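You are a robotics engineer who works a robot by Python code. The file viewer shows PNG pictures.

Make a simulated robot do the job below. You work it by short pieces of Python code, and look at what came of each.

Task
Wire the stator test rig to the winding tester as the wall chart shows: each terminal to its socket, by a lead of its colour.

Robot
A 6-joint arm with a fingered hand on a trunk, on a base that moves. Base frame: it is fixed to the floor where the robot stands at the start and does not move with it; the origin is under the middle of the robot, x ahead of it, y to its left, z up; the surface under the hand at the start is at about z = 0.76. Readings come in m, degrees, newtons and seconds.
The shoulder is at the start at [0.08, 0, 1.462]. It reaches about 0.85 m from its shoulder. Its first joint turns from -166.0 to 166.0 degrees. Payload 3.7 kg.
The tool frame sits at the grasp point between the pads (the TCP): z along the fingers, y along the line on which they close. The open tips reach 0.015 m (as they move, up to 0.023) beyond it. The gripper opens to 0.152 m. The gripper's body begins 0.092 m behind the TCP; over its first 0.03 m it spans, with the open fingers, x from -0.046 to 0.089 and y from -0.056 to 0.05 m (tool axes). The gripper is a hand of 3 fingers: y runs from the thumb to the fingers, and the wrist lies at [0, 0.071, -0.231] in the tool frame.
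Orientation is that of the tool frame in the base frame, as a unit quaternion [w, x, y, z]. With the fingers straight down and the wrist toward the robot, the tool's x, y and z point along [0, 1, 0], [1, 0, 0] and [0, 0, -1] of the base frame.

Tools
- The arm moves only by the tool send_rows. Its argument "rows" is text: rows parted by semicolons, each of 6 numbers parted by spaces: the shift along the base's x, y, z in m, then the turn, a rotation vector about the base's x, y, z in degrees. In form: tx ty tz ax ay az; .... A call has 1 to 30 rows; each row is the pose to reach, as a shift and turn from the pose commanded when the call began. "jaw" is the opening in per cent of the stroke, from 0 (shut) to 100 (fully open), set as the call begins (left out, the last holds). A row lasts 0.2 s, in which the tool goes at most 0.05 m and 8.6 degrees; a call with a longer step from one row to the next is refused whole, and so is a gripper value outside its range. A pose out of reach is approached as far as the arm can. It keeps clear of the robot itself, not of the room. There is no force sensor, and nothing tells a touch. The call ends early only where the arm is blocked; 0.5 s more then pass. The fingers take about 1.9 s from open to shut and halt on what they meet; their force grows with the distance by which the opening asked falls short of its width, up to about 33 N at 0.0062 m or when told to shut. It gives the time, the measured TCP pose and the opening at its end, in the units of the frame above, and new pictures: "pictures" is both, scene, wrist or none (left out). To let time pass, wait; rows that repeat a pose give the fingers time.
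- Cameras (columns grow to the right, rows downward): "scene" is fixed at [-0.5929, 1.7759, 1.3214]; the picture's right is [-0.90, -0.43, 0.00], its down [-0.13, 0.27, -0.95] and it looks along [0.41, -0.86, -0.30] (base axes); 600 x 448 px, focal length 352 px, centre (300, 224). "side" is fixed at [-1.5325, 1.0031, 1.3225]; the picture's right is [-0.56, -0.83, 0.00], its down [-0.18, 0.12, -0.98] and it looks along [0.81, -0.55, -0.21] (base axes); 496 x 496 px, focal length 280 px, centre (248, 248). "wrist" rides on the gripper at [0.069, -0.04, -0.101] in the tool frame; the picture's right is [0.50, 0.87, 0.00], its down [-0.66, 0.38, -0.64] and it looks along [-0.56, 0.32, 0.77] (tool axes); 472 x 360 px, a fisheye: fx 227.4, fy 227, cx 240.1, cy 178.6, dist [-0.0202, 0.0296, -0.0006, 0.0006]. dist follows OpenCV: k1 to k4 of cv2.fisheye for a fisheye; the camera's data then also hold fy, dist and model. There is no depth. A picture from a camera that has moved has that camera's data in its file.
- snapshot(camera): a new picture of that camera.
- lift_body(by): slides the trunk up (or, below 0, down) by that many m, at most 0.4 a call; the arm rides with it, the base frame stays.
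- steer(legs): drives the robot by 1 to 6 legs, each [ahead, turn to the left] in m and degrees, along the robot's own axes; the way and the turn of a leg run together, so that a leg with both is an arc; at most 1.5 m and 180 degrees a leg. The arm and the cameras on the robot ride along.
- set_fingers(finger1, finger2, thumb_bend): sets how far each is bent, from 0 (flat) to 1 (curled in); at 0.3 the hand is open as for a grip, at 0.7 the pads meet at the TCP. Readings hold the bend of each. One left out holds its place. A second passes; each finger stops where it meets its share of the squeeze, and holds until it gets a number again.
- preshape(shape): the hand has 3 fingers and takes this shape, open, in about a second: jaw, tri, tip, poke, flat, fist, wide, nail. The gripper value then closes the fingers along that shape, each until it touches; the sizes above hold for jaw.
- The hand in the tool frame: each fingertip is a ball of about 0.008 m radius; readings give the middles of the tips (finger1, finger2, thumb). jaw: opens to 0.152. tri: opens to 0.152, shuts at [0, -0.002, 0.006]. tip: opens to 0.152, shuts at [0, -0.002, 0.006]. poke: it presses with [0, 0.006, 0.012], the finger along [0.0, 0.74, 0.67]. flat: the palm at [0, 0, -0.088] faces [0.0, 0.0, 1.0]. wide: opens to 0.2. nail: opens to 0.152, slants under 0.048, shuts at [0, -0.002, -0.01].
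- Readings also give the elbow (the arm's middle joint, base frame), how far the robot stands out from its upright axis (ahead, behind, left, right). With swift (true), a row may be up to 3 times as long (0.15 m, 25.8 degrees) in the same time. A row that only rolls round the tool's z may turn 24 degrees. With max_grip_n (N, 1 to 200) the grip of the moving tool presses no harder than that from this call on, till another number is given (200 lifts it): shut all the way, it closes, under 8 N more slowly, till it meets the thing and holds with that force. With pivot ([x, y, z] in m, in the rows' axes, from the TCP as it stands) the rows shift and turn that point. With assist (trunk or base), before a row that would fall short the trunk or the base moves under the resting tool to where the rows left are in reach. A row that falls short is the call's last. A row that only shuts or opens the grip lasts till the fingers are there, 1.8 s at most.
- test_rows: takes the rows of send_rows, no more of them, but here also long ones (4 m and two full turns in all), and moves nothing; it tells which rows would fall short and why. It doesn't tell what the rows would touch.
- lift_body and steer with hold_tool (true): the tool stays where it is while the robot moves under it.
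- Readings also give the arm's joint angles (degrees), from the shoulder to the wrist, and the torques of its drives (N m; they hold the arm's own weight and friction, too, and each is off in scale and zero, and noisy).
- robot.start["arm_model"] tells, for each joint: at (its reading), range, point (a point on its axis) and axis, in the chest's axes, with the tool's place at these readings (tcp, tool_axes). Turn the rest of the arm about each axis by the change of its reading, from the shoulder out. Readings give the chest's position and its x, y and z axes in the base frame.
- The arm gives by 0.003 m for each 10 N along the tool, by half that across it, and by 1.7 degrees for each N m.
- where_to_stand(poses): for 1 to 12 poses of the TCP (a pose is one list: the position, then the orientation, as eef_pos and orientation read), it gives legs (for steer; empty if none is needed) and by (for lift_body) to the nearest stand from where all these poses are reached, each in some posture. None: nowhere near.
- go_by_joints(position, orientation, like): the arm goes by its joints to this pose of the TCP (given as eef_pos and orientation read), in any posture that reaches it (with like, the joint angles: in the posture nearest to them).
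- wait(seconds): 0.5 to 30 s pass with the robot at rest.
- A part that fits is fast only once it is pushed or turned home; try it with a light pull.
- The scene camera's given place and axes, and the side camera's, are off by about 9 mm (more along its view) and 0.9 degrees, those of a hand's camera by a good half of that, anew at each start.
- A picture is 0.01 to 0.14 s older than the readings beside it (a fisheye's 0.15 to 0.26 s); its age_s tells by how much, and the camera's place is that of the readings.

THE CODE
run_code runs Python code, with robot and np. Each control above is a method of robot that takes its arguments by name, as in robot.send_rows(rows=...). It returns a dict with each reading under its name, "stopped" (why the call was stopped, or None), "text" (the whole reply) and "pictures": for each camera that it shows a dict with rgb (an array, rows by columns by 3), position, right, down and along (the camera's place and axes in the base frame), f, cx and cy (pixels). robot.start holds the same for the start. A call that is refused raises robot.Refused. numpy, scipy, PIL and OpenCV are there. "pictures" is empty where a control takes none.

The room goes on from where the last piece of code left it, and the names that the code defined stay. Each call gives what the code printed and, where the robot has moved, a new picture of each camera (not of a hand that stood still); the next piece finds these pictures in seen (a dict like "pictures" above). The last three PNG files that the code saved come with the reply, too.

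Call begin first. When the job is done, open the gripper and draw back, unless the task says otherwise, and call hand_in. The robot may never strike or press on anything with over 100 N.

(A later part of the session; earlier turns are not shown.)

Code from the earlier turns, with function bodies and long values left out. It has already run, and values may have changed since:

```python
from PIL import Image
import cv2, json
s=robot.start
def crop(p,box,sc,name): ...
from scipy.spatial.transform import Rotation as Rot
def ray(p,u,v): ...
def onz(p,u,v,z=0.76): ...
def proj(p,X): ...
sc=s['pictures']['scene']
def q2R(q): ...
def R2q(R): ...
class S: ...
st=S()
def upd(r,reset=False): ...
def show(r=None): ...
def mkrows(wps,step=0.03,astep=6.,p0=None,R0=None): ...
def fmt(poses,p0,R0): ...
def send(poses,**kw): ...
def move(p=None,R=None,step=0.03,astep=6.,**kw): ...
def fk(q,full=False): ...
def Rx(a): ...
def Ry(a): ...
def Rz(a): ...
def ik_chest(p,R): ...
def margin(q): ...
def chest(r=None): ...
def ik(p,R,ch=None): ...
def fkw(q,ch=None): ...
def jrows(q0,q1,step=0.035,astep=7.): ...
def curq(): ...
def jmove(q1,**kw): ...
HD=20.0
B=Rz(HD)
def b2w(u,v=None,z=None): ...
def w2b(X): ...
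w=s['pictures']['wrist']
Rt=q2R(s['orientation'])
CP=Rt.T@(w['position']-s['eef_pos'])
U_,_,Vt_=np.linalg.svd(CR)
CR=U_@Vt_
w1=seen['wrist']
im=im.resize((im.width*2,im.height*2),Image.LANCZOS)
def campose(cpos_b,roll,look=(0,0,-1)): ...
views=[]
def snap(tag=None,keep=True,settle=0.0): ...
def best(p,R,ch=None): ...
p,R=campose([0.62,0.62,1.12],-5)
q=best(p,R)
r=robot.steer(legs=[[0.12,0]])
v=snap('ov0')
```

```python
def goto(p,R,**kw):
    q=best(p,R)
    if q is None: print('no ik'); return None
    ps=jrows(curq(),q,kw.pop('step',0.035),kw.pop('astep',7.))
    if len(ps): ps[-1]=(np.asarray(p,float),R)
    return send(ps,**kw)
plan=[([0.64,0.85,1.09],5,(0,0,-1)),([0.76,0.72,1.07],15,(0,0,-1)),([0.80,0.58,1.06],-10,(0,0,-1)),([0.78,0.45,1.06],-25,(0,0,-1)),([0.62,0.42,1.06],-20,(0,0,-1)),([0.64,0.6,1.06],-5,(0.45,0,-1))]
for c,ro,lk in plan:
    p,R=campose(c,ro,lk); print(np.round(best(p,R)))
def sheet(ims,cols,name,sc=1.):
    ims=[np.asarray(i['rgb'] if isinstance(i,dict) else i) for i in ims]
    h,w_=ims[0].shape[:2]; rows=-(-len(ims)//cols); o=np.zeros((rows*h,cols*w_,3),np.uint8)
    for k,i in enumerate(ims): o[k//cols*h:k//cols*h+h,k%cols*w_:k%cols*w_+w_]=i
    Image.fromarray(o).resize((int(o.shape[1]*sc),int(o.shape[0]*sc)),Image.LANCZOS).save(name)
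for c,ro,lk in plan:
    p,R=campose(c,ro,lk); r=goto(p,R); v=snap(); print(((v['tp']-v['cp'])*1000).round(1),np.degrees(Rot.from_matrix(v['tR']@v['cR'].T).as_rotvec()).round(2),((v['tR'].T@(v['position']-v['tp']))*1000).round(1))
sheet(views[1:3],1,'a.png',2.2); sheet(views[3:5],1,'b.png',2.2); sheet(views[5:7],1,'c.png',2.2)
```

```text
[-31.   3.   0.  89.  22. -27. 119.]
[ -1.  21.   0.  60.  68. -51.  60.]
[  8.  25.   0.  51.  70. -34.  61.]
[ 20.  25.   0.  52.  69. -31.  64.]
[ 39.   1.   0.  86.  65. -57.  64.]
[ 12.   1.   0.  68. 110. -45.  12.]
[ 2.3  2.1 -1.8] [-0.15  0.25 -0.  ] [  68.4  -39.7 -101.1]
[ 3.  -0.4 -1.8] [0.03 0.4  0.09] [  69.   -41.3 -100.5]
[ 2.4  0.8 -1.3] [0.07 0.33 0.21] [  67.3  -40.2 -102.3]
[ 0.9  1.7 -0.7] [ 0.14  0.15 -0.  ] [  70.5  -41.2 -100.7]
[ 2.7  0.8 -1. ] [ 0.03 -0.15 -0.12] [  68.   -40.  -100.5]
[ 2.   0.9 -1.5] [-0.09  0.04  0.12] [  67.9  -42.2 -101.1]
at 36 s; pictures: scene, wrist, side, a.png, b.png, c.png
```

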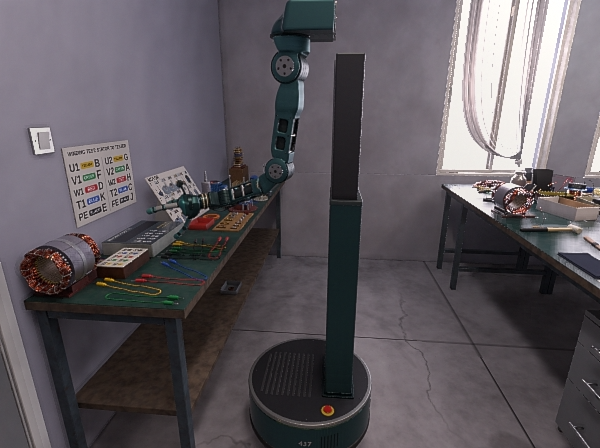

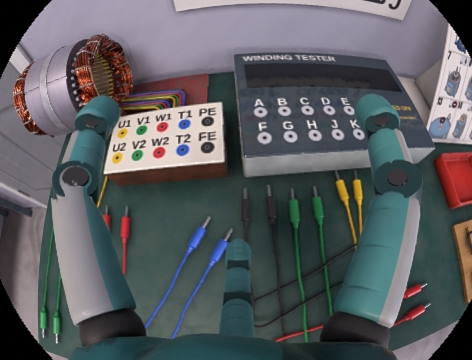

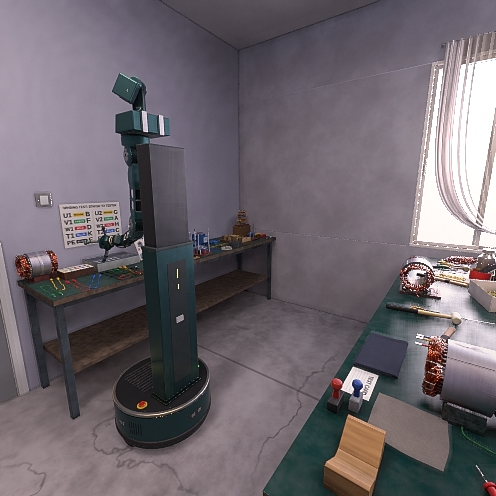

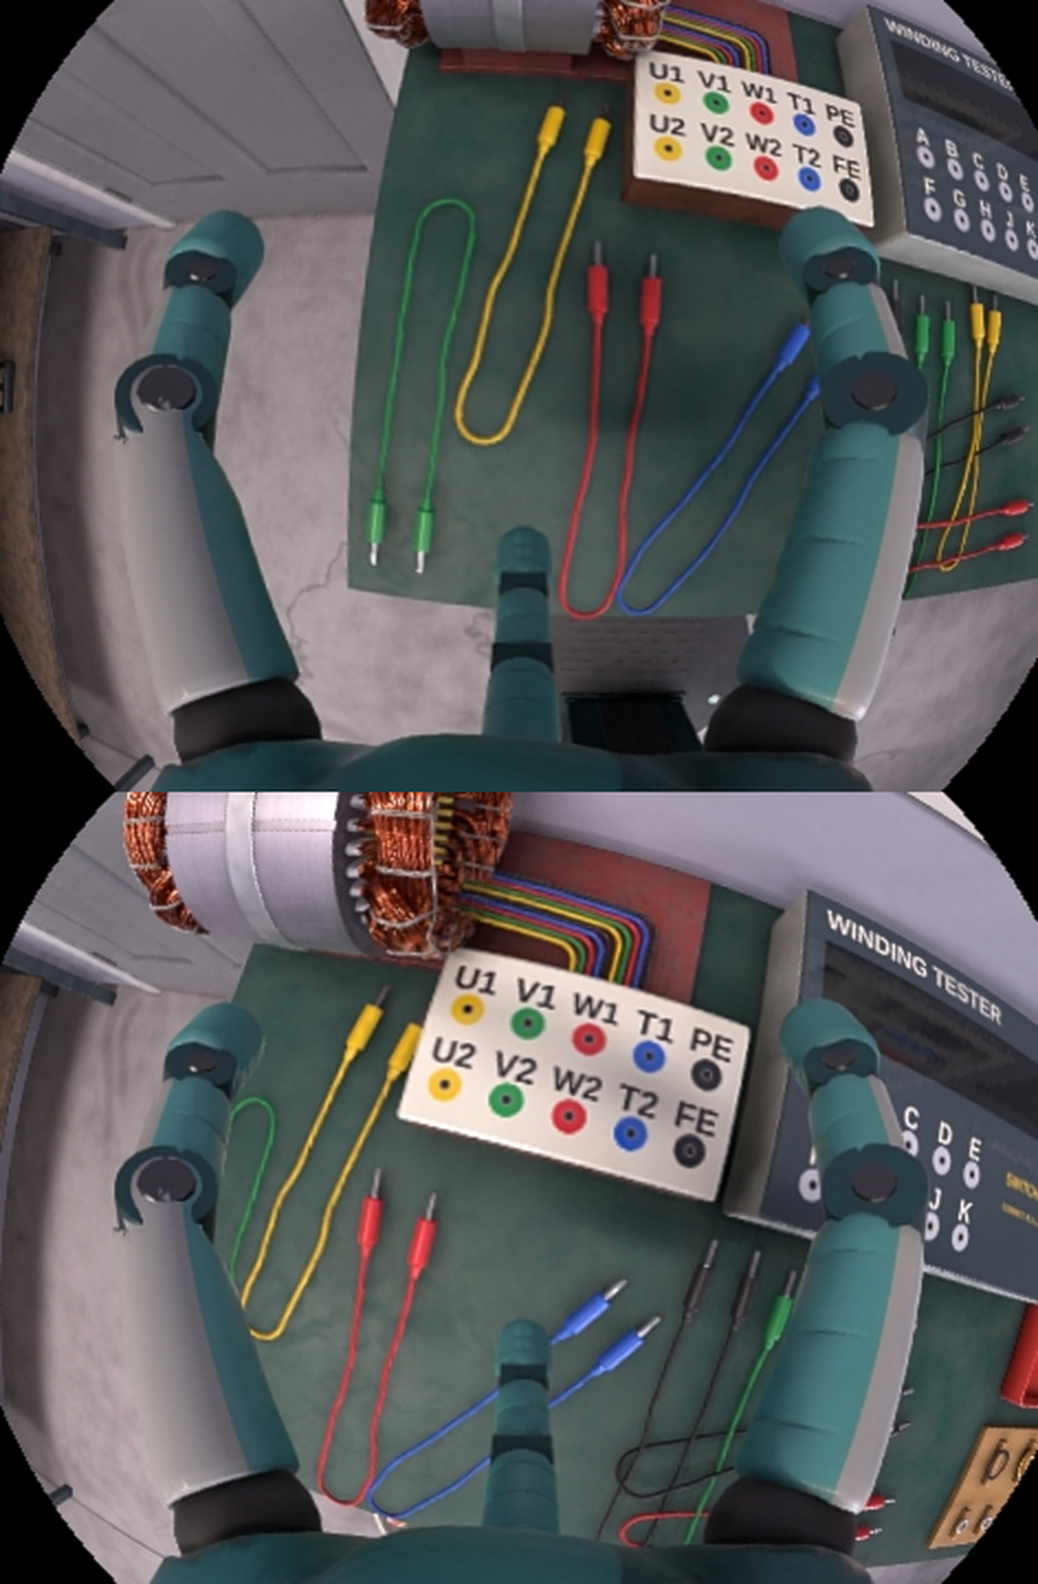

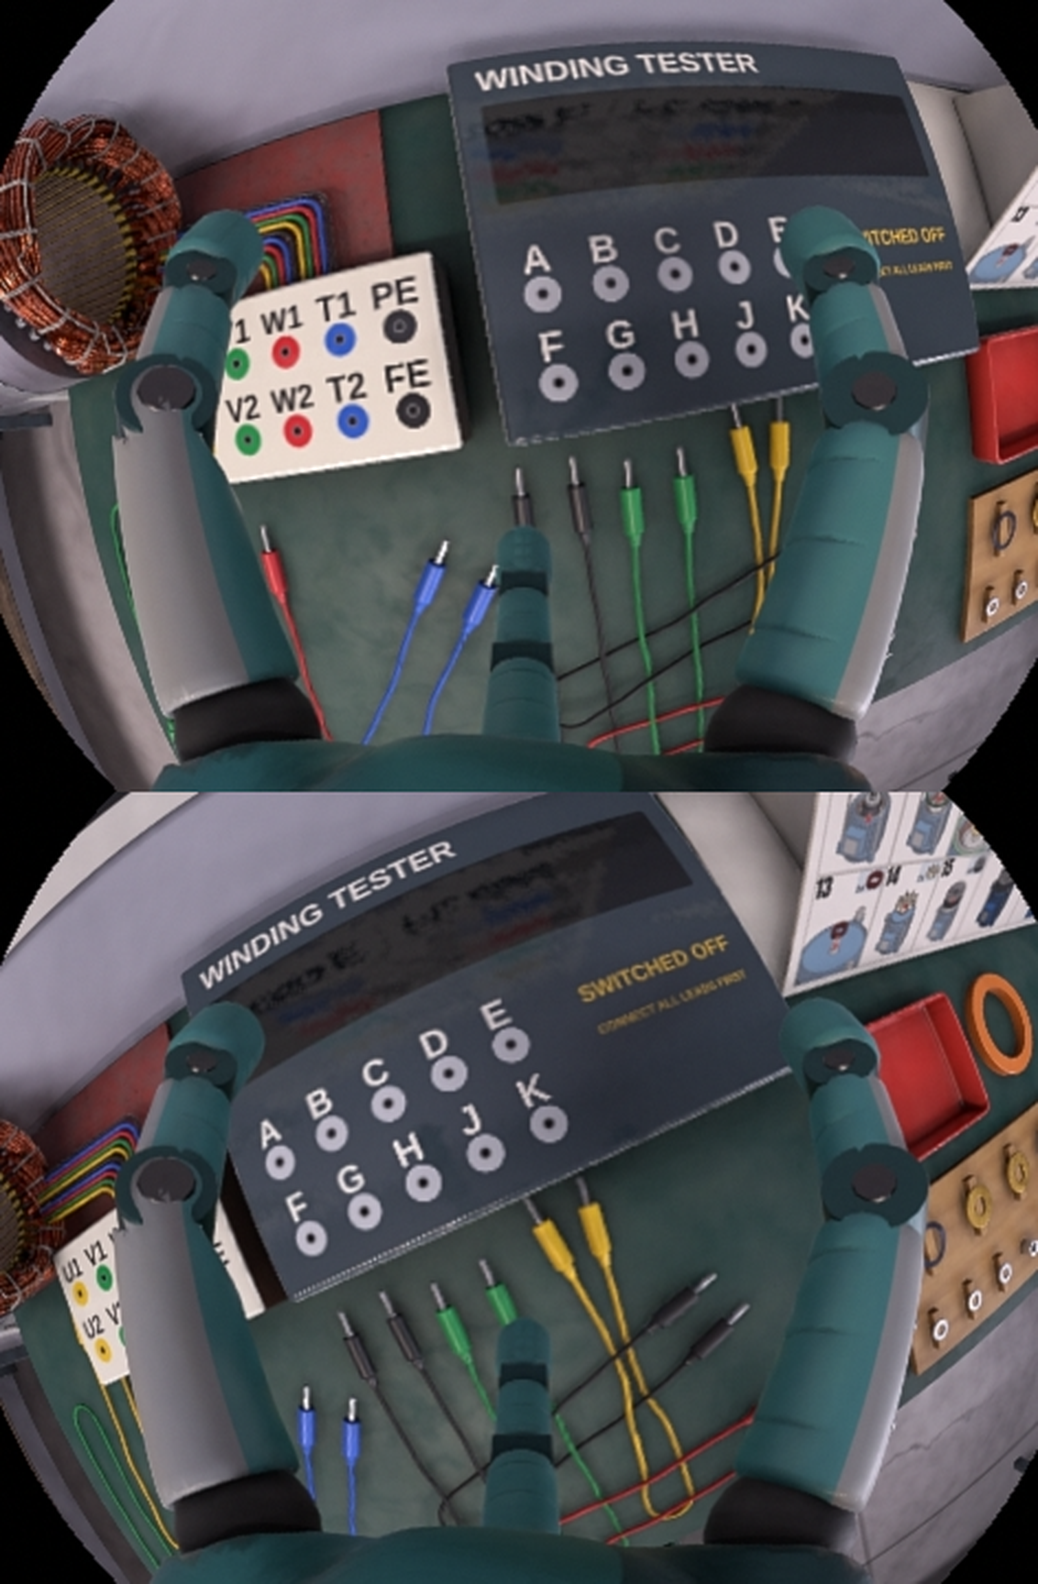

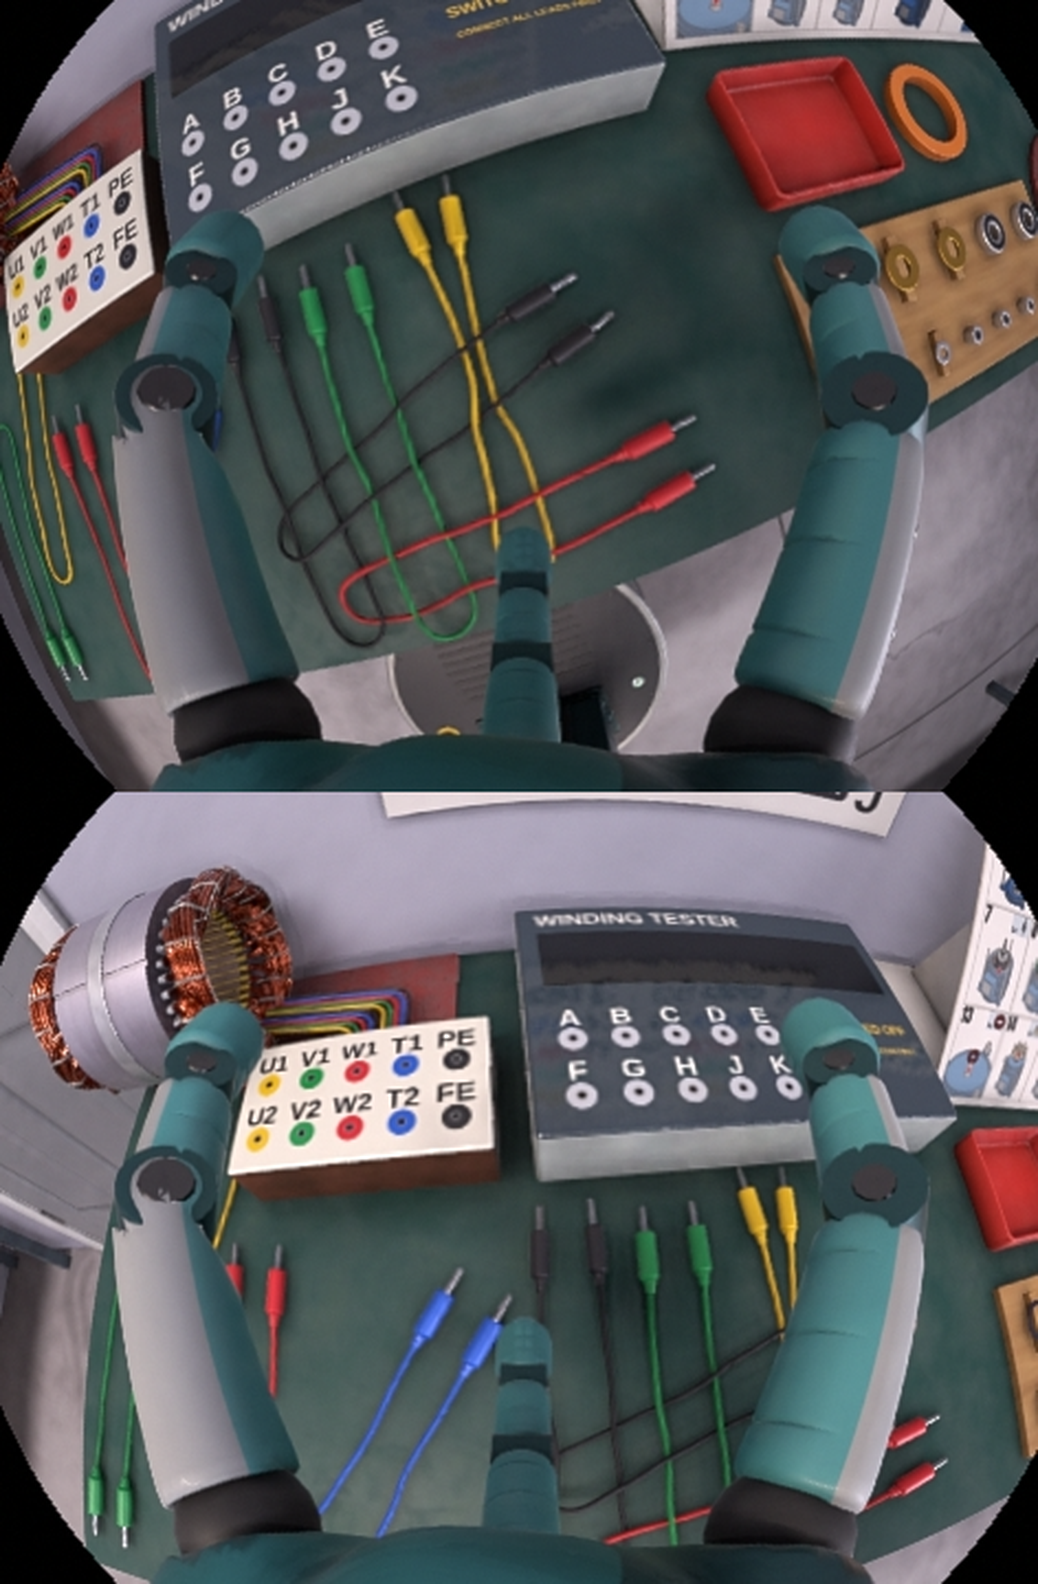

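```python
from scipy.optimize import least_squares
from scipy import ndimage as ndi
RIG=['U1','V1','W1','T1','PE','U2','V2','W2','T2','FE']; TES=list('ABCDEFGHJK')
man={0:(2.5,0,dict(U1=(332,298),V1=(382,289),W1=(436,281),T1=(492,273),PE=(550,266),U2=(333,368),V2=(384,361),W2=(439,354),T2=(497,347),FE=(556,342),A=(684,248),B=(743,246),C=(799,246),D=(850,246),F=(693,324),G=(753,322),H=(810,319),J=(862,318))),
1:(2.2,0,dict(U1=(667,92),V1=(716,102),W1=(762,113),T1=(804,124),PE=(843,135),U2=(668,148),V2=(718,157),W2=(765,167),T2=(809,178),FE=(849,189),A=(925,157),B=(955,169),C=(981,180),F=(933,209),G=(961,219),H=(989,230))),
2:(2.2,792,dict(U1=(467,1009),V1=(527,1023),W1=(589,1039),T1=(649,1056),PE=(706,1074),U2=(444,1084),V2=(506,1099),W2=(568,1116),T2=(631,1133),FE=(689,1150),D=(941,1161),E=(971,1175),K=(960,1237))),
3:(2.2,0,dict(W1=(285,351),T1=(339,339),PE=(400,326),V2=(247,439),W2=(297,431),T2=(352,421),FE=(413,410),A=(542,294),B=(610,283),C=(675,274),D=(734,267),F=(558,382),G=(627,371),H=(691,359),J=(751,350))),
4:(2.2,792,dict(U1=(80,1293),V1=(104,1277),U2=(103,1350),A=(279,1162),B=(331,1134),C=(388,1103),D=(449,1073),E=(510,1044),F=(311,1238),G=(364,1211),H=(423,1183),J=(485,1153),K=(548,1123))),
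5:(2.2,0,dict(U1=(18,286),V1=(39,267),W1=(64,246),T1=(91,225),PE=(122,202),U2=(23,335),V2=(44,317),W2=(69,298),T2=(97,277),FE=(128,256),A=(192,142),B=(235,118),C=(282,92),D=(331,69),E=(383,47),F=(199,196),G=(244,171),H=(293,146),J=(346,121),K=(400,98))),
6:(2.2,792,dict(U1=(269,1084),V1=(311,1077),W1=(357,1071),T1=(406,1065),PE=(456,1058),U2=(257,1139),V2=(301,1133),W2=(349,1127),T2=(401,1121),FE=(456,1116),A=(572,1036),B=(625,1035),C=(675,1034),D=(723,1033),F=(581,1094),G=(639,1091),H=(692,1089),J=(742,1087)))}
obs=[(i,n,np.array([u/sc_-0.5+0.5/sc_,(v-off)/sc_-0.5+0.5/sc_])) for i,(sc_,off,d) in man.items() for n,(u,v) in d.items()]
INTR={k:views[0][k] for k in('f','fy','cx','cy','dist','model')}
def mkcam(p,R,cp=None,cr=None):
    cp=CP if cp is None else cp; cr=CR if cr is None else cr
    C=R@cr; return dict(INTR,position=p+R@cp,right=C[:,0],down=C[:,1],along=C[:,2])
CP0=np.array([0.069,-0.0403,-0.1008]); CR0=np.mean([v['tR'].T@np.array([v['right'],v['down'],v['along']]).T for v in views],0); U_,_,Vt_=np.linalg.svd(CR0); CR0=U_@Vt_
print(CR0.T.round(4))
def tri(cams,uvs):
    A=np.zeros((3,3)); b=np.zeros(3)
    for c,uv in zip(cams,uvs):
        d=ray(c,*uv); M=np.eye(3)-np.outer(d,d); A+=M; b+=M@c['position']
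    return np.linalg.solve(A,b)
names=RIG+TES
SK={n:tri([mkcam(views[i]['tp'],views[i]['tR'],CP0,CR0) for i,m,uv in obs if m==n],[uv for i,m,uv in obs if m==n]) for n in names}
def BA(obs,SK,sig=0.3):
    vi=sorted({o[0] for o in obs}); names=list(SK)
    def unpack(x):
        cp=CP0+x[:3]; cr=CR0@Rot.from_rotvec(x[3:6]).as_matrix(); cams={}
        for k,i in enumerate(vi):
            d=x[6+6*k:12+6*k]; cams[i]=mkcam(views[i]['tp']+d[:3],Rot.from_rotvec(d[3:]).as_matrix()@views[i]['tR'],cp,cr)
        P=x[6+6*len(vi):].reshape(-1,3); return cp,cr,cams,dict(zip(names,P))
    byv={i:([o[1] for o in obs if o[0]==i],np.array([o[2] for o in obs if o[0]==i])) for i in vi}
    def res(x):
        cp,cr,cams,P=unpack(x)
        r=[((proj(cams[i],np.array([P[n] for n in byv[i][0]]))-byv[i][1])/sig).ravel() for i in vi]
        r.append(x[:3]/0.005); r.append(x[3:6]/0.01)
        r.append((x[6:6+6*len(vi)].reshape(-1,6)/np.array([.0007]*3+[.002]*3)).ravel())
        return np.concatenate(r)
    x0=np.concatenate([np.zeros(6+6*len(vi))]+[SK[n] for n in names])
    o=least_squares(res,x0,x_scale=1e-3,loss='soft_l1',f_scale=2.)
    cp,cr,cams,P=unpack(o.x); n2=2*len(obs)
    cov=np.linalg.inv(o.jac.T@o.jac)
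    print('rms px',np.sqrt(np.mean(o.fun[:n2]**2))*sig,'cp',(cp*1000).round(1),'+-',(np.sqrt(np.diag(cov))[:3]*1000).round(1),'rot',np.degrees(o.x[3:6]).round(2))
    print((o.x[6:6+6*len(vi)].reshape(-1,6)*np.array([1000]*3+[57.3]*3)).round(2))
    return cp,cr,cams,P
cp,cr,cams,SK=BA(obs,SK)
for n in names: print(n,w2b(SK[n]).round(4))
```

```text
[[ 5.002e-01  8.659e-01  2.000e-04]
 [-6.626e-01  3.829e-01 -6.437e-01]
 [-5.575e-01  3.218e-01  7.653e-01]]
rms px 0.16281309774987054 cp [ 77.  -41.5 -99.6] +- [2.3 2.  1.7] rot [-0.34 -0.17  0.07]
[[ 1.18  0.62 -2.11  0.1   0.01 -0.09]
 [-0.27 -0.17 -0.09 -0.04  0.01  0.08]
 [ 0.13 -0.07  0.47 -0.03 -0.04  0.03]
 [-0.5   0.08  0.28 -0.01  0.01 -0.05]
 [ 0.07 -0.2   0.28  0.01  0.    0.02]
 [-0.18 -0.15  0.12  0.01  0.01  0.05]
 [-0.17 -0.07  0.15 -0.01  0.01 -0.05]]
U1 [0.8502 0.7752 0.8105]
V1 [0.8499 0.7409 0.8108]
W1 [0.8499 0.7064 0.8106]
T1 [0.8498 0.6725 0.8106]
PE [0.8501 0.6383 0.8106]
U2 [0.8058 0.7753 0.8106]
V2 [0.8059 0.7411 0.8106]
W2 [0.8057 0.7069 0.8105]
T2 [0.8057 0.6724 0.8107]
FE [0.8056 0.6384 0.8103]
A [0.8506 0.5632 0.8215]
B [0.8502 0.5291 0.8214]
C [0.8505 0.4948 0.8211]
D [0.8503 0.4608 0.8212]
E [0.8502 0.427  0.8215]
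F [0.8065 0.5632 0.8215]
G [0.8063 0.529  0.8214]
H [0.8061 0.495  0.8214]
J [0.806  0.4609 0.8214]
K [0.8063 0.4272 0.8218]
at 36 s; pictures: none, as the robot has not moved
```

```python
p,R=campose([0.60,0.68,1.06],0); r=goto(p,R)
hs=[]
for shp in['jaw','nail']:
    r=robot.preshape(shape=shp); st.r=r
    for j in [100,30,15,8,0] :
        r=robot.send_rows(rows='0 0 0 0 0 0',jaw=j); st.r=r
        v=snap(keep=False); print(shp,j,v['w'],st.r['bend'],v['tips']); 
        if j<100: hs.append(v)
sheet([h['rgb'][60:360,60:420] for h in hs[:4]],2,'a.png',2); sheet([h['rgb'][60:360,60:420] for h in hs[4:]],2,'b.png',2)
```

```text
jaw 100 0.1516 [0.3, 0.3, 0.3] [[0.0734, 0.042, 0.0063], [-0.0733, 0.0424, 0.0058], [0.0003, -0.0837, 0.0058]]
jaw 30 0.0448 [0.58, 0.58, 0.59] [[0.0264, 0.0151, 0.0068], [-0.0271, 0.0151, 0.0057], [0.0002, -0.0317, 0.0058]]
jaw 15 0.023 [0.64, 0.64, 0.64] [[0.0162, 0.0098, 0.0056], [-0.0172, 0.01, 0.0066], [0.0007, -0.0204, 0.0059]]
jaw 8 0.0116 [0.67, 0.67, 0.67] [[0.0118, 0.0069, 0.0061], [-0.0117, 0.0077, 0.0066], [0.0001, -0.0141, 0.0062]]
jaw 0 0.0 [0.71, 0.71, 0.7] [[0.0051, 0.0024, 0.0051], [-0.0056, 0.0031, 0.0063], [-0.0002, -0.006, 0.0058]]
nail 100 0.1511 [0.3, 0.3, 0.3] [[0.0728, 0.0419, 0.0068], [-0.0724, 0.0421, 0.0055], [-0.0002, -0.0852, 0.006]]
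nail 30 0.0472 [0.63, 0.63, 0.49] [[0.0261, 0.0153, -0.0103], [-0.0272, 0.0154, -0.0101], [0.0006, -0.031, -0.0098]]
nail 15 0.0221 [0.7, 0.7, 0.56] [[0.0179, 0.0095, -0.0095], [-0.017, 0.0097, -0.0102], [0.0001, -0.0192, -0.0099]]
nail 8 0.0125 [0.72, 0.72, 0.59] [[0.0134, 0.0076, -0.0096], [-0.0118, 0.0061, -0.0103], [-0.0002, -0.0151, -0.0095]]
nail 0 0.0001 [0.76, 0.76, 0.89] [[0.0058, 0.0031, -0.0099], [-0.0053, 0.003, -0.0107], [0.0001, -0.0062, -0.0104]]
at 57 s; pictures: scene, wrist, side, a.png, b.png
```

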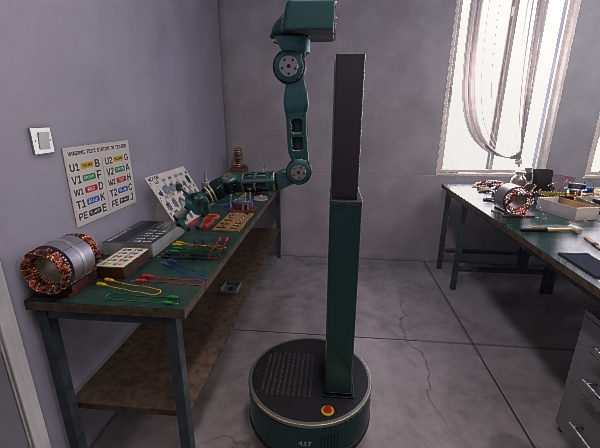

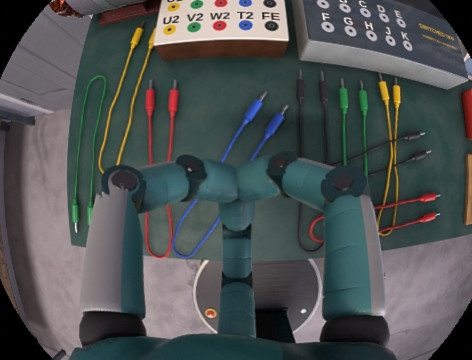

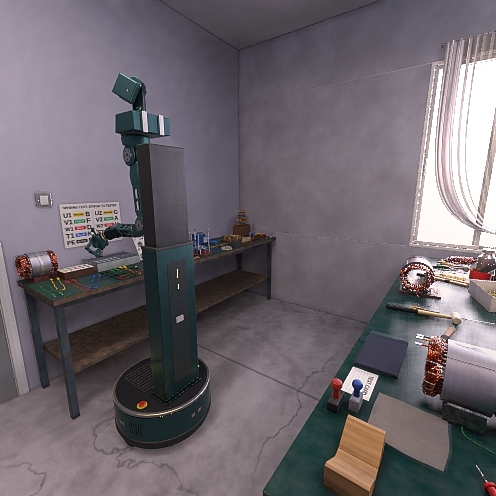

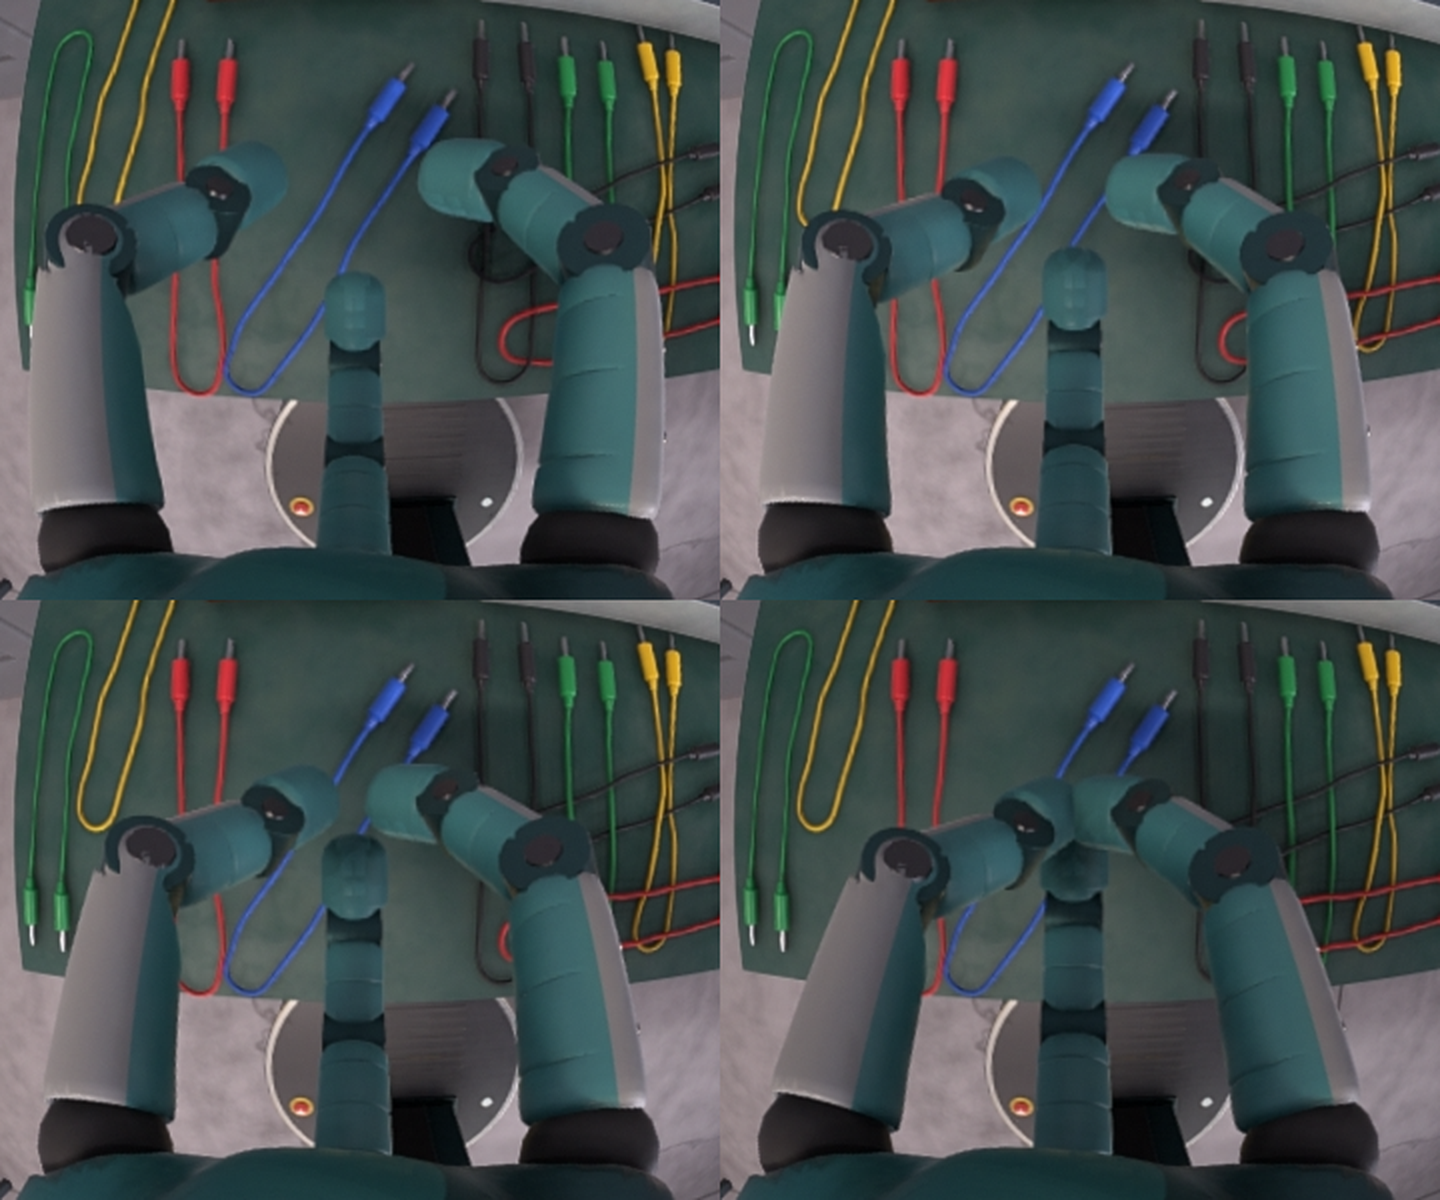

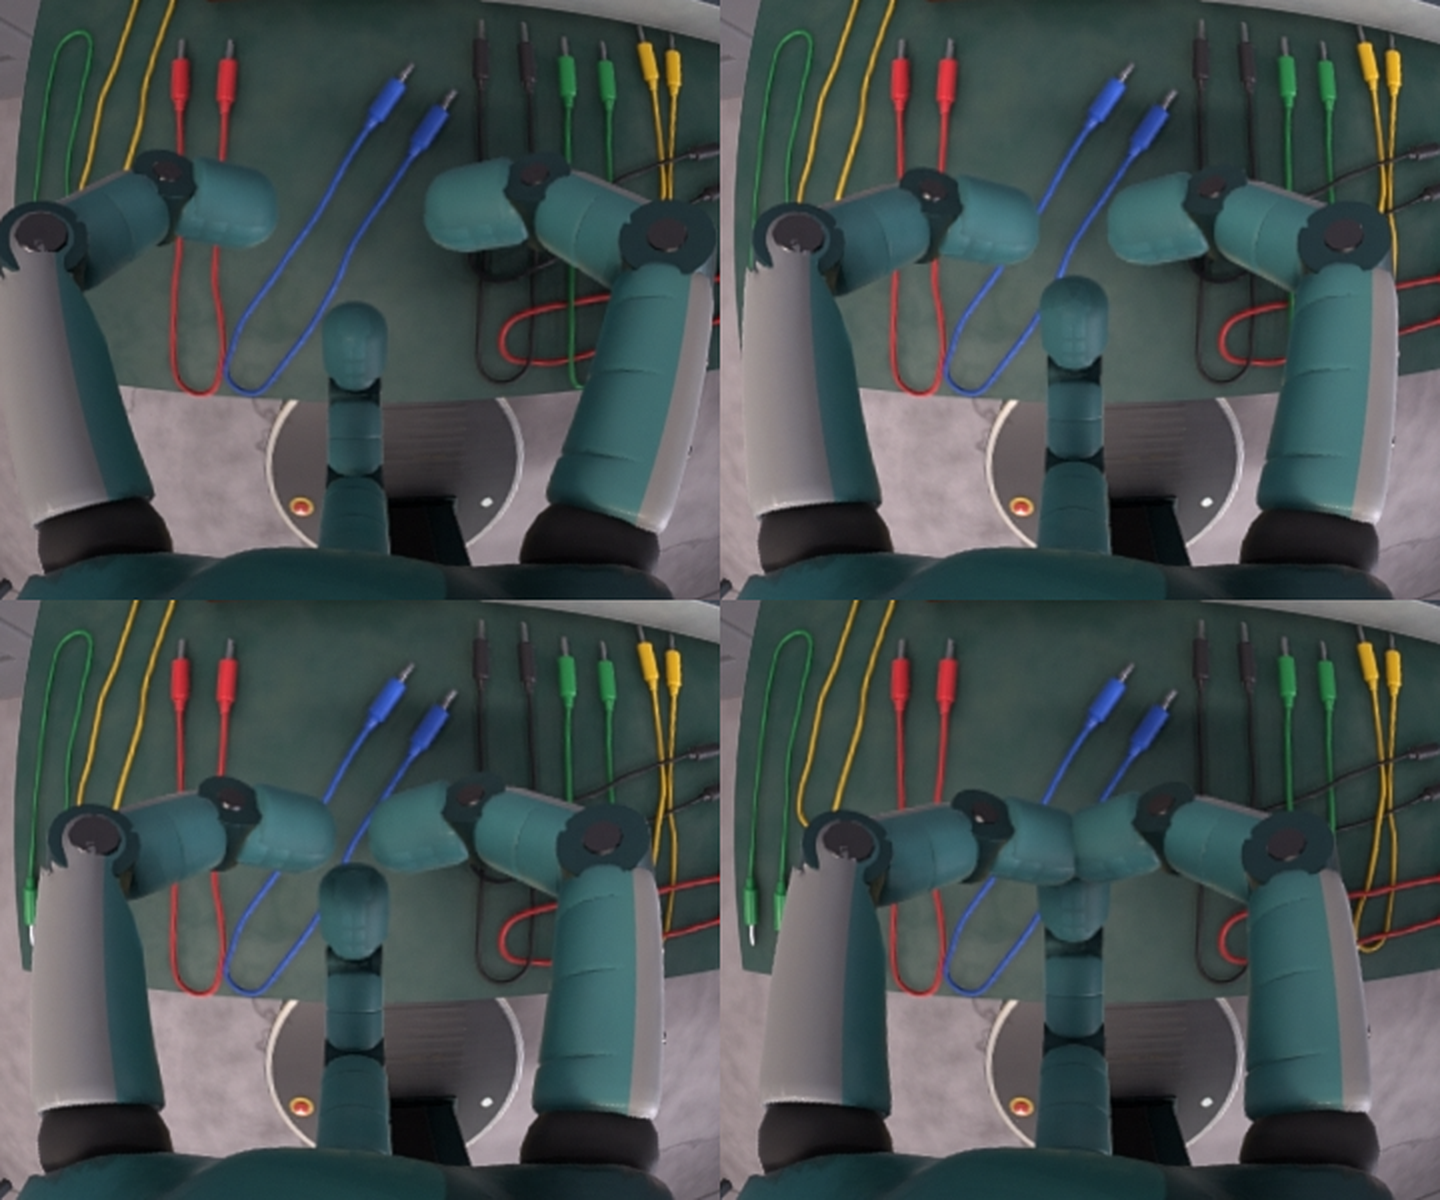

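```python
CP=cp; CR=cr
tc=mkcam(np.zeros(3),np.eye(3))
FD={'f1':np.array([np.cos(np.pi/6),0.5,0]),'f2':np.array([-np.cos(np.pi/6),0.5,0]),'th':np.array([0,-1.,0])}
def onfinger(f,u,v,off=0.008):
    e=FD[f]; n=np.cross(e,[0,0,1.]); 
    if n@tc['position']<0: n=-n
    d=ray(tc,u,v); X=tc['position']+d*(off-n@tc['position'])/(n@d); return round(X@e,4),round(X[2],4)
for nm,pts in {'jaw30':[(92,236),(213,183),(604,240),(507,163)],'jaw8':[(152,248),(272,205),(540,252),(447,195)],'nail30':[(42,232),(163,170),(665,234),(533,170)],'nail8':[(95,235),(230,200),(598,240),(468,198)]}.items():
    print(nm,[onfinger(f,60+u/2,60+v/2) for f,(u,v) in zip(['th','th','f1','f1'],pts)])
for h in (hs[2],):
    im=cv2.resize(h['rgb'],None,fx=4,fy=4,interpolation=cv2.INTER_CUBIC)
    for f,e in FD.items():
        c=e*0.0138+[0,0,0.006]; uv=(proj(tc,c)+0.5)*4-0.5; rad=0.008/np.linalg.norm(c-tc['position'])*227*4
        cv2.circle(im,tuple(uv.astype(int)),int(rad),(255,255,0),1)
    Image.fromarray(im[500:1100,500:1400]).save('b.png')
def ortho(v,cam,u0,u1,v0,v1,z,res=0.0005):
    us=np.arange(u1,u0,-res); vs=np.arange(v1,v0,-res)
    UU,VV=np.meshgrid(us,vs,indexing='ij'); X=b2w(np.stack([UU,VV,np.full_like(UU,z)],-1))
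    uv=proj(cam,X).astype(np.float32)
    return cv2.remap(v['rgb'],uv[...,0],uv[...,1],cv2.INTER_CUBIC)
def grid(im,u1,v1,res,stp=0.05):
    im=im.copy(); h,w_=im.shape[:2]
    for u in np.arange(np.floor(u1/stp)*stp,u1-h*res,-stp):
        y=int(round((u1-u)/res)); im[y:y+1,::4]=255; cv2.putText(im,'%.2f'%u,(2,y-2),0,0.45,(255,255,255),1)
    for v in np.arange(np.floor(v1/stp)*stp,v1-w_*res,-stp):
        x=int(round((v1-v)/res)); im[::4,x:x+1]=255; cv2.putText(im,'%.2f'%v,(x+2,12),0,0.45,(255,255,255),1)
    return im
a=ortho(views[1],cams[1],0.46,0.88,0.66,1.0,0.766); b=ortho(views[5],cams[5],0.46,0.88,0.25,0.6,0.766); c=ortho(views[0],cams[0],0.46,0.88,0.6,0.66,0.766)
Image.fromarray(grid(np.hstack([a,c,b]),0.88,1.0,0.0005)).save('a.png')
```

```text
jaw30 [(np.float64(0.0618), np.float64(-0.0408)), (np.float64(0.0435), np.float64(-0.0101)), (np.float64(0.0602), np.float64(-0.0413)), (np.float64(0.0493), np.float64(-0.0055))]
jaw8 [(np.float64(0.0497), np.float64(-0.0374)), (np.float64(0.0276), np.float64(-0.0087)), (np.float64(0.0478), np.float64(-0.0376)), (np.float64(0.0322), np.float64(-0.0077))]
nail30 [(np.float64(0.071), np.float64(-0.0451)), (np.float64(0.056), np.float64(-0.0132)), (np.float64(0.0713), np.float64(-0.0461)), (np.float64(0.0542), np.float64(-0.0124))]
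nail8 [(np.float64(0.0613), np.float64(-0.0403)), (np.float64(0.038), np.float64(-0.0135)), (np.float64(0.0592), np.float64(-0.0407)), (np.float64(0.037), np.float64(-0.0123))]
at 57 s; pictures: b.png, a.png
```

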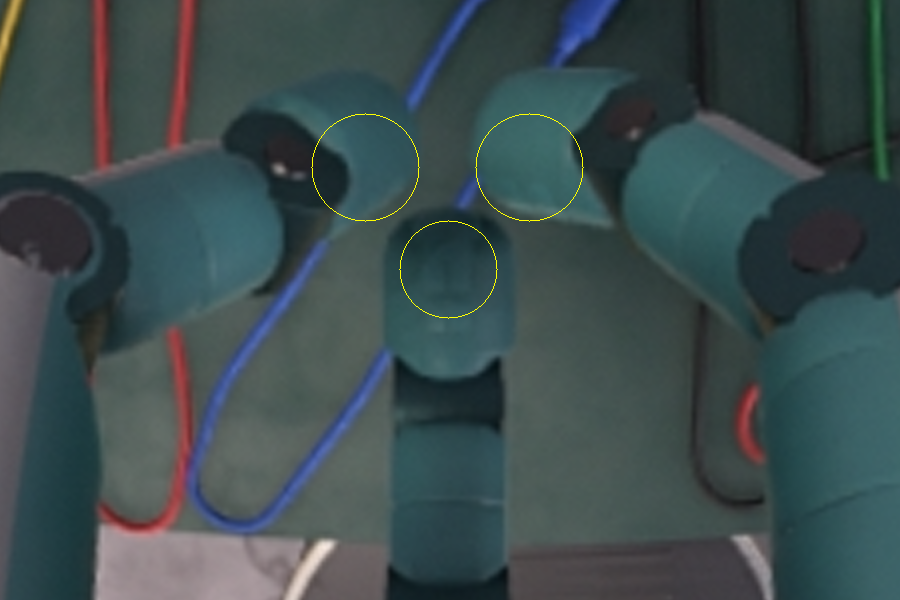

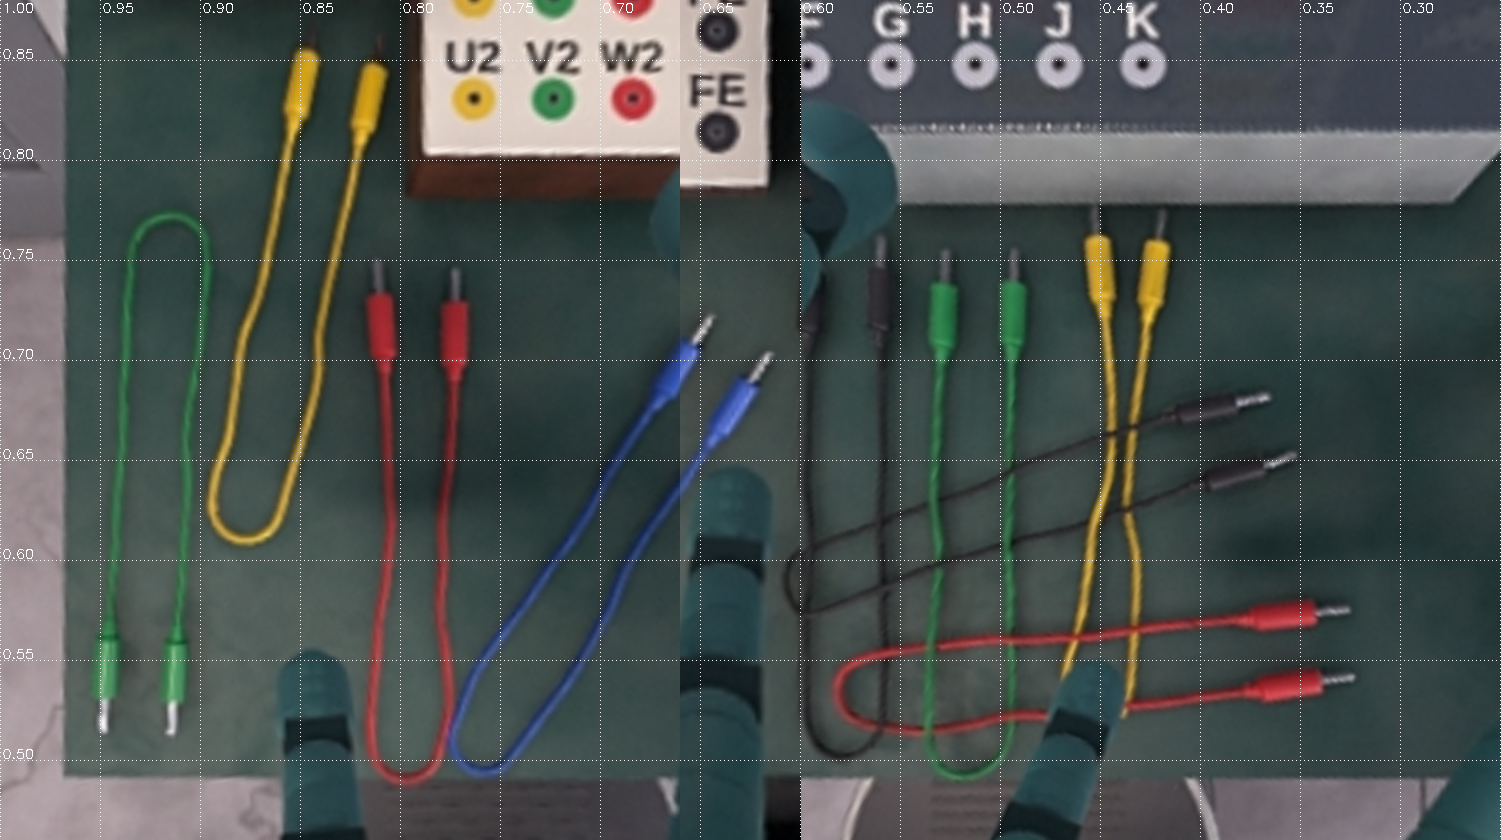

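```python
def gripR(psi,theta,top):
    f=b2w([np.cos(np.radians(psi)),np.sin(np.radians(psi)),0]); k=np.array([0,0,1.]); th=np.radians(theta)
    z=np.sin(th)*f-np.cos(th)*k; t=np.cos(th)*f+np.sin(th)*k
    e=FD[top]; ez=np.array([0,0,1.])
    return np.array([t,np.cross(z,t),z]).T@np.array([e,np.cross(ez,e),ez])
def chb(u,v,z,hd=0): return (b2w(u,v,z),Rz(HD+hd))
print(w2b(chest()[0]))
def desc(p,R,ch):
    so=[q for q in ik(p,R,ch) if margin(q)>0]
    return ' | '.join('%d,%d,%d'%tuple(q[4:])+' e%d'%q[3] for q in so) or '-'
for zc in (1.47,1.35,1.25):
    ch=chb(0.12,0.61,zc); print('chest z',zc)
    for top in FD:
        print(' pick',top,[ (psi,desc(b2w(0.71,0.7,0.777),gripR(psi,45,top),ch)) for psi in(0,-30,-90,90,180)])
    for psi in range(-180,180,30):
        print(' ins th-dir',psi,[desc(b2w(0.83,v,0.84),gripR(psi,0,'th'),ch) for v in(0.77,0.6,0.43)])
```

```text
[0.12103739 0.61030891 1.4756    ]
chest z 1.47
 pick f1 [(0, '-'), (-30, '-'), (-90, '-'), (90, '-'), (180, '-')]
 pick f2 [(0, '-'), (-30, '-'), (-90, '-'), (90, '-'), (180, '-')]
 pick th [(0, '-'), (-30, '-'), (-90, '-'), (90, '-'), (180, '-')]
 ins th-dir -180 ['-', '-', '-']
 ins th-dir -150 ['-', '-', '-']
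 ins th-dir -120 ['-', '-', '-']
 ins th-dir -90 ['-', '-', '-']
 ins th-dir -60 ['-', '-', '-']
 ins th-dir -30 ['-', '-', '-']
 ins th-dir 0 ['-', '-', '-']
 ins th-dir 30 ['-', '-', '-']
 ins th-dir 60 ['-', '-', '-']
 ins th-dir 90 ['-', '-', '-']
 ins th-dir 120 ['-', '-', '-']
 ins th-dir 150 ['-', '-', '-']
chest z 1.35
 pick f1 [(0, '36,-64,40 e69'), (-30, '12,-45,86 e69'), (-90, '-'), (90, '-'), (180, '-')]
 pick f2 [(0, '-40,-78,-16 e60'), (-30, '-'), (-90, '-'), (90, '33,-42,-161 e38 | -146,42,18 e38'), (180, '-')]
 pick th [(0, '-131,-22,-44 e61 | 48,22,135 e61'), (-30, '-101,-62,-57 e34'), (-90, '-'), (90, '-'), (180, '-')]
 ins th-dir -180 ['-', '-', '-']
 ins th-dir -150 ['-', '-', '-']
 ins th-dir -120 ['-', '-', '-']
 ins th-dir -90 ['-', '-', '-']
 ins th-dir -60 ['-', '-', '-']
 ins th-dir -30 ['-', '-', '-']
 ins th-dir 0 ['-', '-', '-']
 ins th-dir 30 ['-', '-', '-']
 ins th-dir 60 ['-', '-', '-']
 ins th-dir 90 ['-', '-', '-']
 ins th-dir 120 ['-', '-', '-']
 ins th-dir 150 ['-', '-', '-']
chest z 1.25
 pick f1 [(0, '32,-82,53 e92'), (-30, '9,-67,92 e92'), (-90, '-35,-67,170 e48'), (90, '-'), (180, '-')]
 pick f2 [(0, '-39,-96,-31 e85'), (-30, '-37,-111,1 e63'), (-90, '-'), (90, '23,-65,-145 e70'), (180, '-')]
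 pick th [(0, '-64,-18,-115 e91 | 115,18,64 e91'), (-30, '-84,-61,-91 e74'), (-90, '-'), (90, '-'), (180, '-')]
 ins th-dir -180 ['-', '-', '-']
 ins th-dir -150 ['-', '-', '-']
 ins th-dir -120 ['-', '-', '-']
 ins th-dir -90 ['-', '-', '-']
 ins th-dir -60 ['-', '-', '-']
 ins th-dir -30 ['-', '-23,-59,-141 e34', '-']
 ins th-dir 0 ['-', '-', '-']
 ins th-dir 30 ['-', '25,-59,138 e33', '-']
 ins th-dir 60 ['-', '-', '-']
 ins th-dir 90 ['-', '-', '-']
 ins th-dir 120 ['-', '-', '-']
 ins th-dir 150 ['-', '-', '-']
at 57 s; pictures: none, as the robot has not moved
```

```python
def okq(p,R,ch,m=5):
    so=[q for q in ik(p,R,ch) if margin(q)>m and q[3]>20 and abs(q[5])>8]
    return so
for zc in (1.3,1.22,1.15,1.08):
    ch=chb(0.17,0.61,zc); print('chest z',zc)
    for (u,v) in [(0.85,0.775),(0.85,0.64),(0.85,0.43),(0.806,0.775),(0.806,0.6)]:
        print('  ins',u,v,''.join('#' if okq(b2w(u,v,0.85),gripR(psi,0,'th'),ch) else '.' for psi in range(-180,180,10)))
    for top in FD:
        print('  pick',top,'   ',''.join('#' if okq(b2w(0.71,0.7,0.777),gripR(psi,45,top),ch) else '.' for psi in range(-180,180,10)))
# stator outline
def tb(lst): return w2b(tri([cams[i] for i,_,_ in lst],[(u,v) for _,u,v in lst])).round(3)
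for n,(u,v) in dict(shelf_fl=(178,413),shelf_fr=(277,229),leg=(190,447)).items():
    d=w2b(ray(sc,u,v)); o=w2b(sc['position']); print(n,[(o+d*(uu-o[0])/d[0]).round(3) for uu in (0.5,0.53)])
for i in (0,2,3,6):
    print(i,w2b(cams[i]['position']).round(3))
def drawcyl(v,cam,uc,zc,r,vs,sc_=2.5):
    im=cv2.resize(v['rgb'],None,fx=sc_,fy=sc_,interpolation=cv2.INTER_CUBIC); a=np.linspace(0,2*np.pi,60)
    for vv in vs:
        uv=(proj(cam,b2w(np.stack([uc+r*np.cos(a),np.full_like(a,vv),zc+r*np.sin(a)],-1)))+.5)*sc_-.5
        cv2.polylines(im,[uv.astype(np.int32)],True,(0,255,255),1)
    return im[:450,:600]
sheet([drawcyl(views[i],cams[i],0.925,0.85,0.072,(0.78,0.81,0.90)) for i in (0,2,3,6)],2,'a.png',1.2)
```

```text
chest z 1.3
  ins 0.85 0.775 .................##..##.............
  ins 0.85 0.64 .............#####..####............
  ins 0.85 0.43 ..............##..##................
  ins 0.806 0.775 .............######..#######........
  ins 0.806 0.6 .........########..#########........
  pick f1     ..........##############..#.........
  pick f2     ...............##############..#....
  pick th     .............######.#######.........
chest z 1.22
  ins 0.85 0.775 ..............#####..#####..........
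  ins 0.85 0.64 ...........#######..#######.........
  ins 0.85 0.43 ...........#####..####..............
  ins 0.806 0.775 ...........########..#########......
  ins 0.806 0.6 .......##########...##########......
  pick f1     ......#..############...............
  pick f2     ..................############..#...
  pick th     ...........########.########........
chest z 1.15
  ins 0.85 0.775 .............######..######.........
  ins 0.85 0.64 ..........#######...########........
  ins 0.85 0.43 ..........######..######............
  ins 0.806 0.775 ..........#########...#########.....
  ins 0.806 0.6 ..........#######...######..........
  pick f1     ....##..############................
  pick f2     ...................############..##.
  pick th     ...........########.########........
chest z 1.08
  ins 0.85 0.775 .............######..######.........
  ins 0.85 0.64 ..........#######...########........
  ins 0.85 0.43 ..........#####...######............
  ins 0.806 0.775 ............#######...######........
  ins 0.806 0.6 ............#####...#####...........
  pick f1     ...##...#########...................
  pick f2     ......................##########..##
  pick th     ...........########.########........
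shelf_fl [array([0.5  , 1.066, 0.456]), array([0.53 , 1.012, 0.398])]
shelf_fr [array([ 0.5  , -0.818,  0.424]), array([ 0.53 , -0.998,  0.364])]
leg [array([0.5  , 1.019, 0.265]), array([0.53 , 0.962, 0.195])]
0 [0.745 0.618 1.123]
2 [0.768 0.717 1.072]
3 [0.806 0.577 1.062]
6 [0.644 0.597 1.063]
at 57 s; pictures: a.png
```

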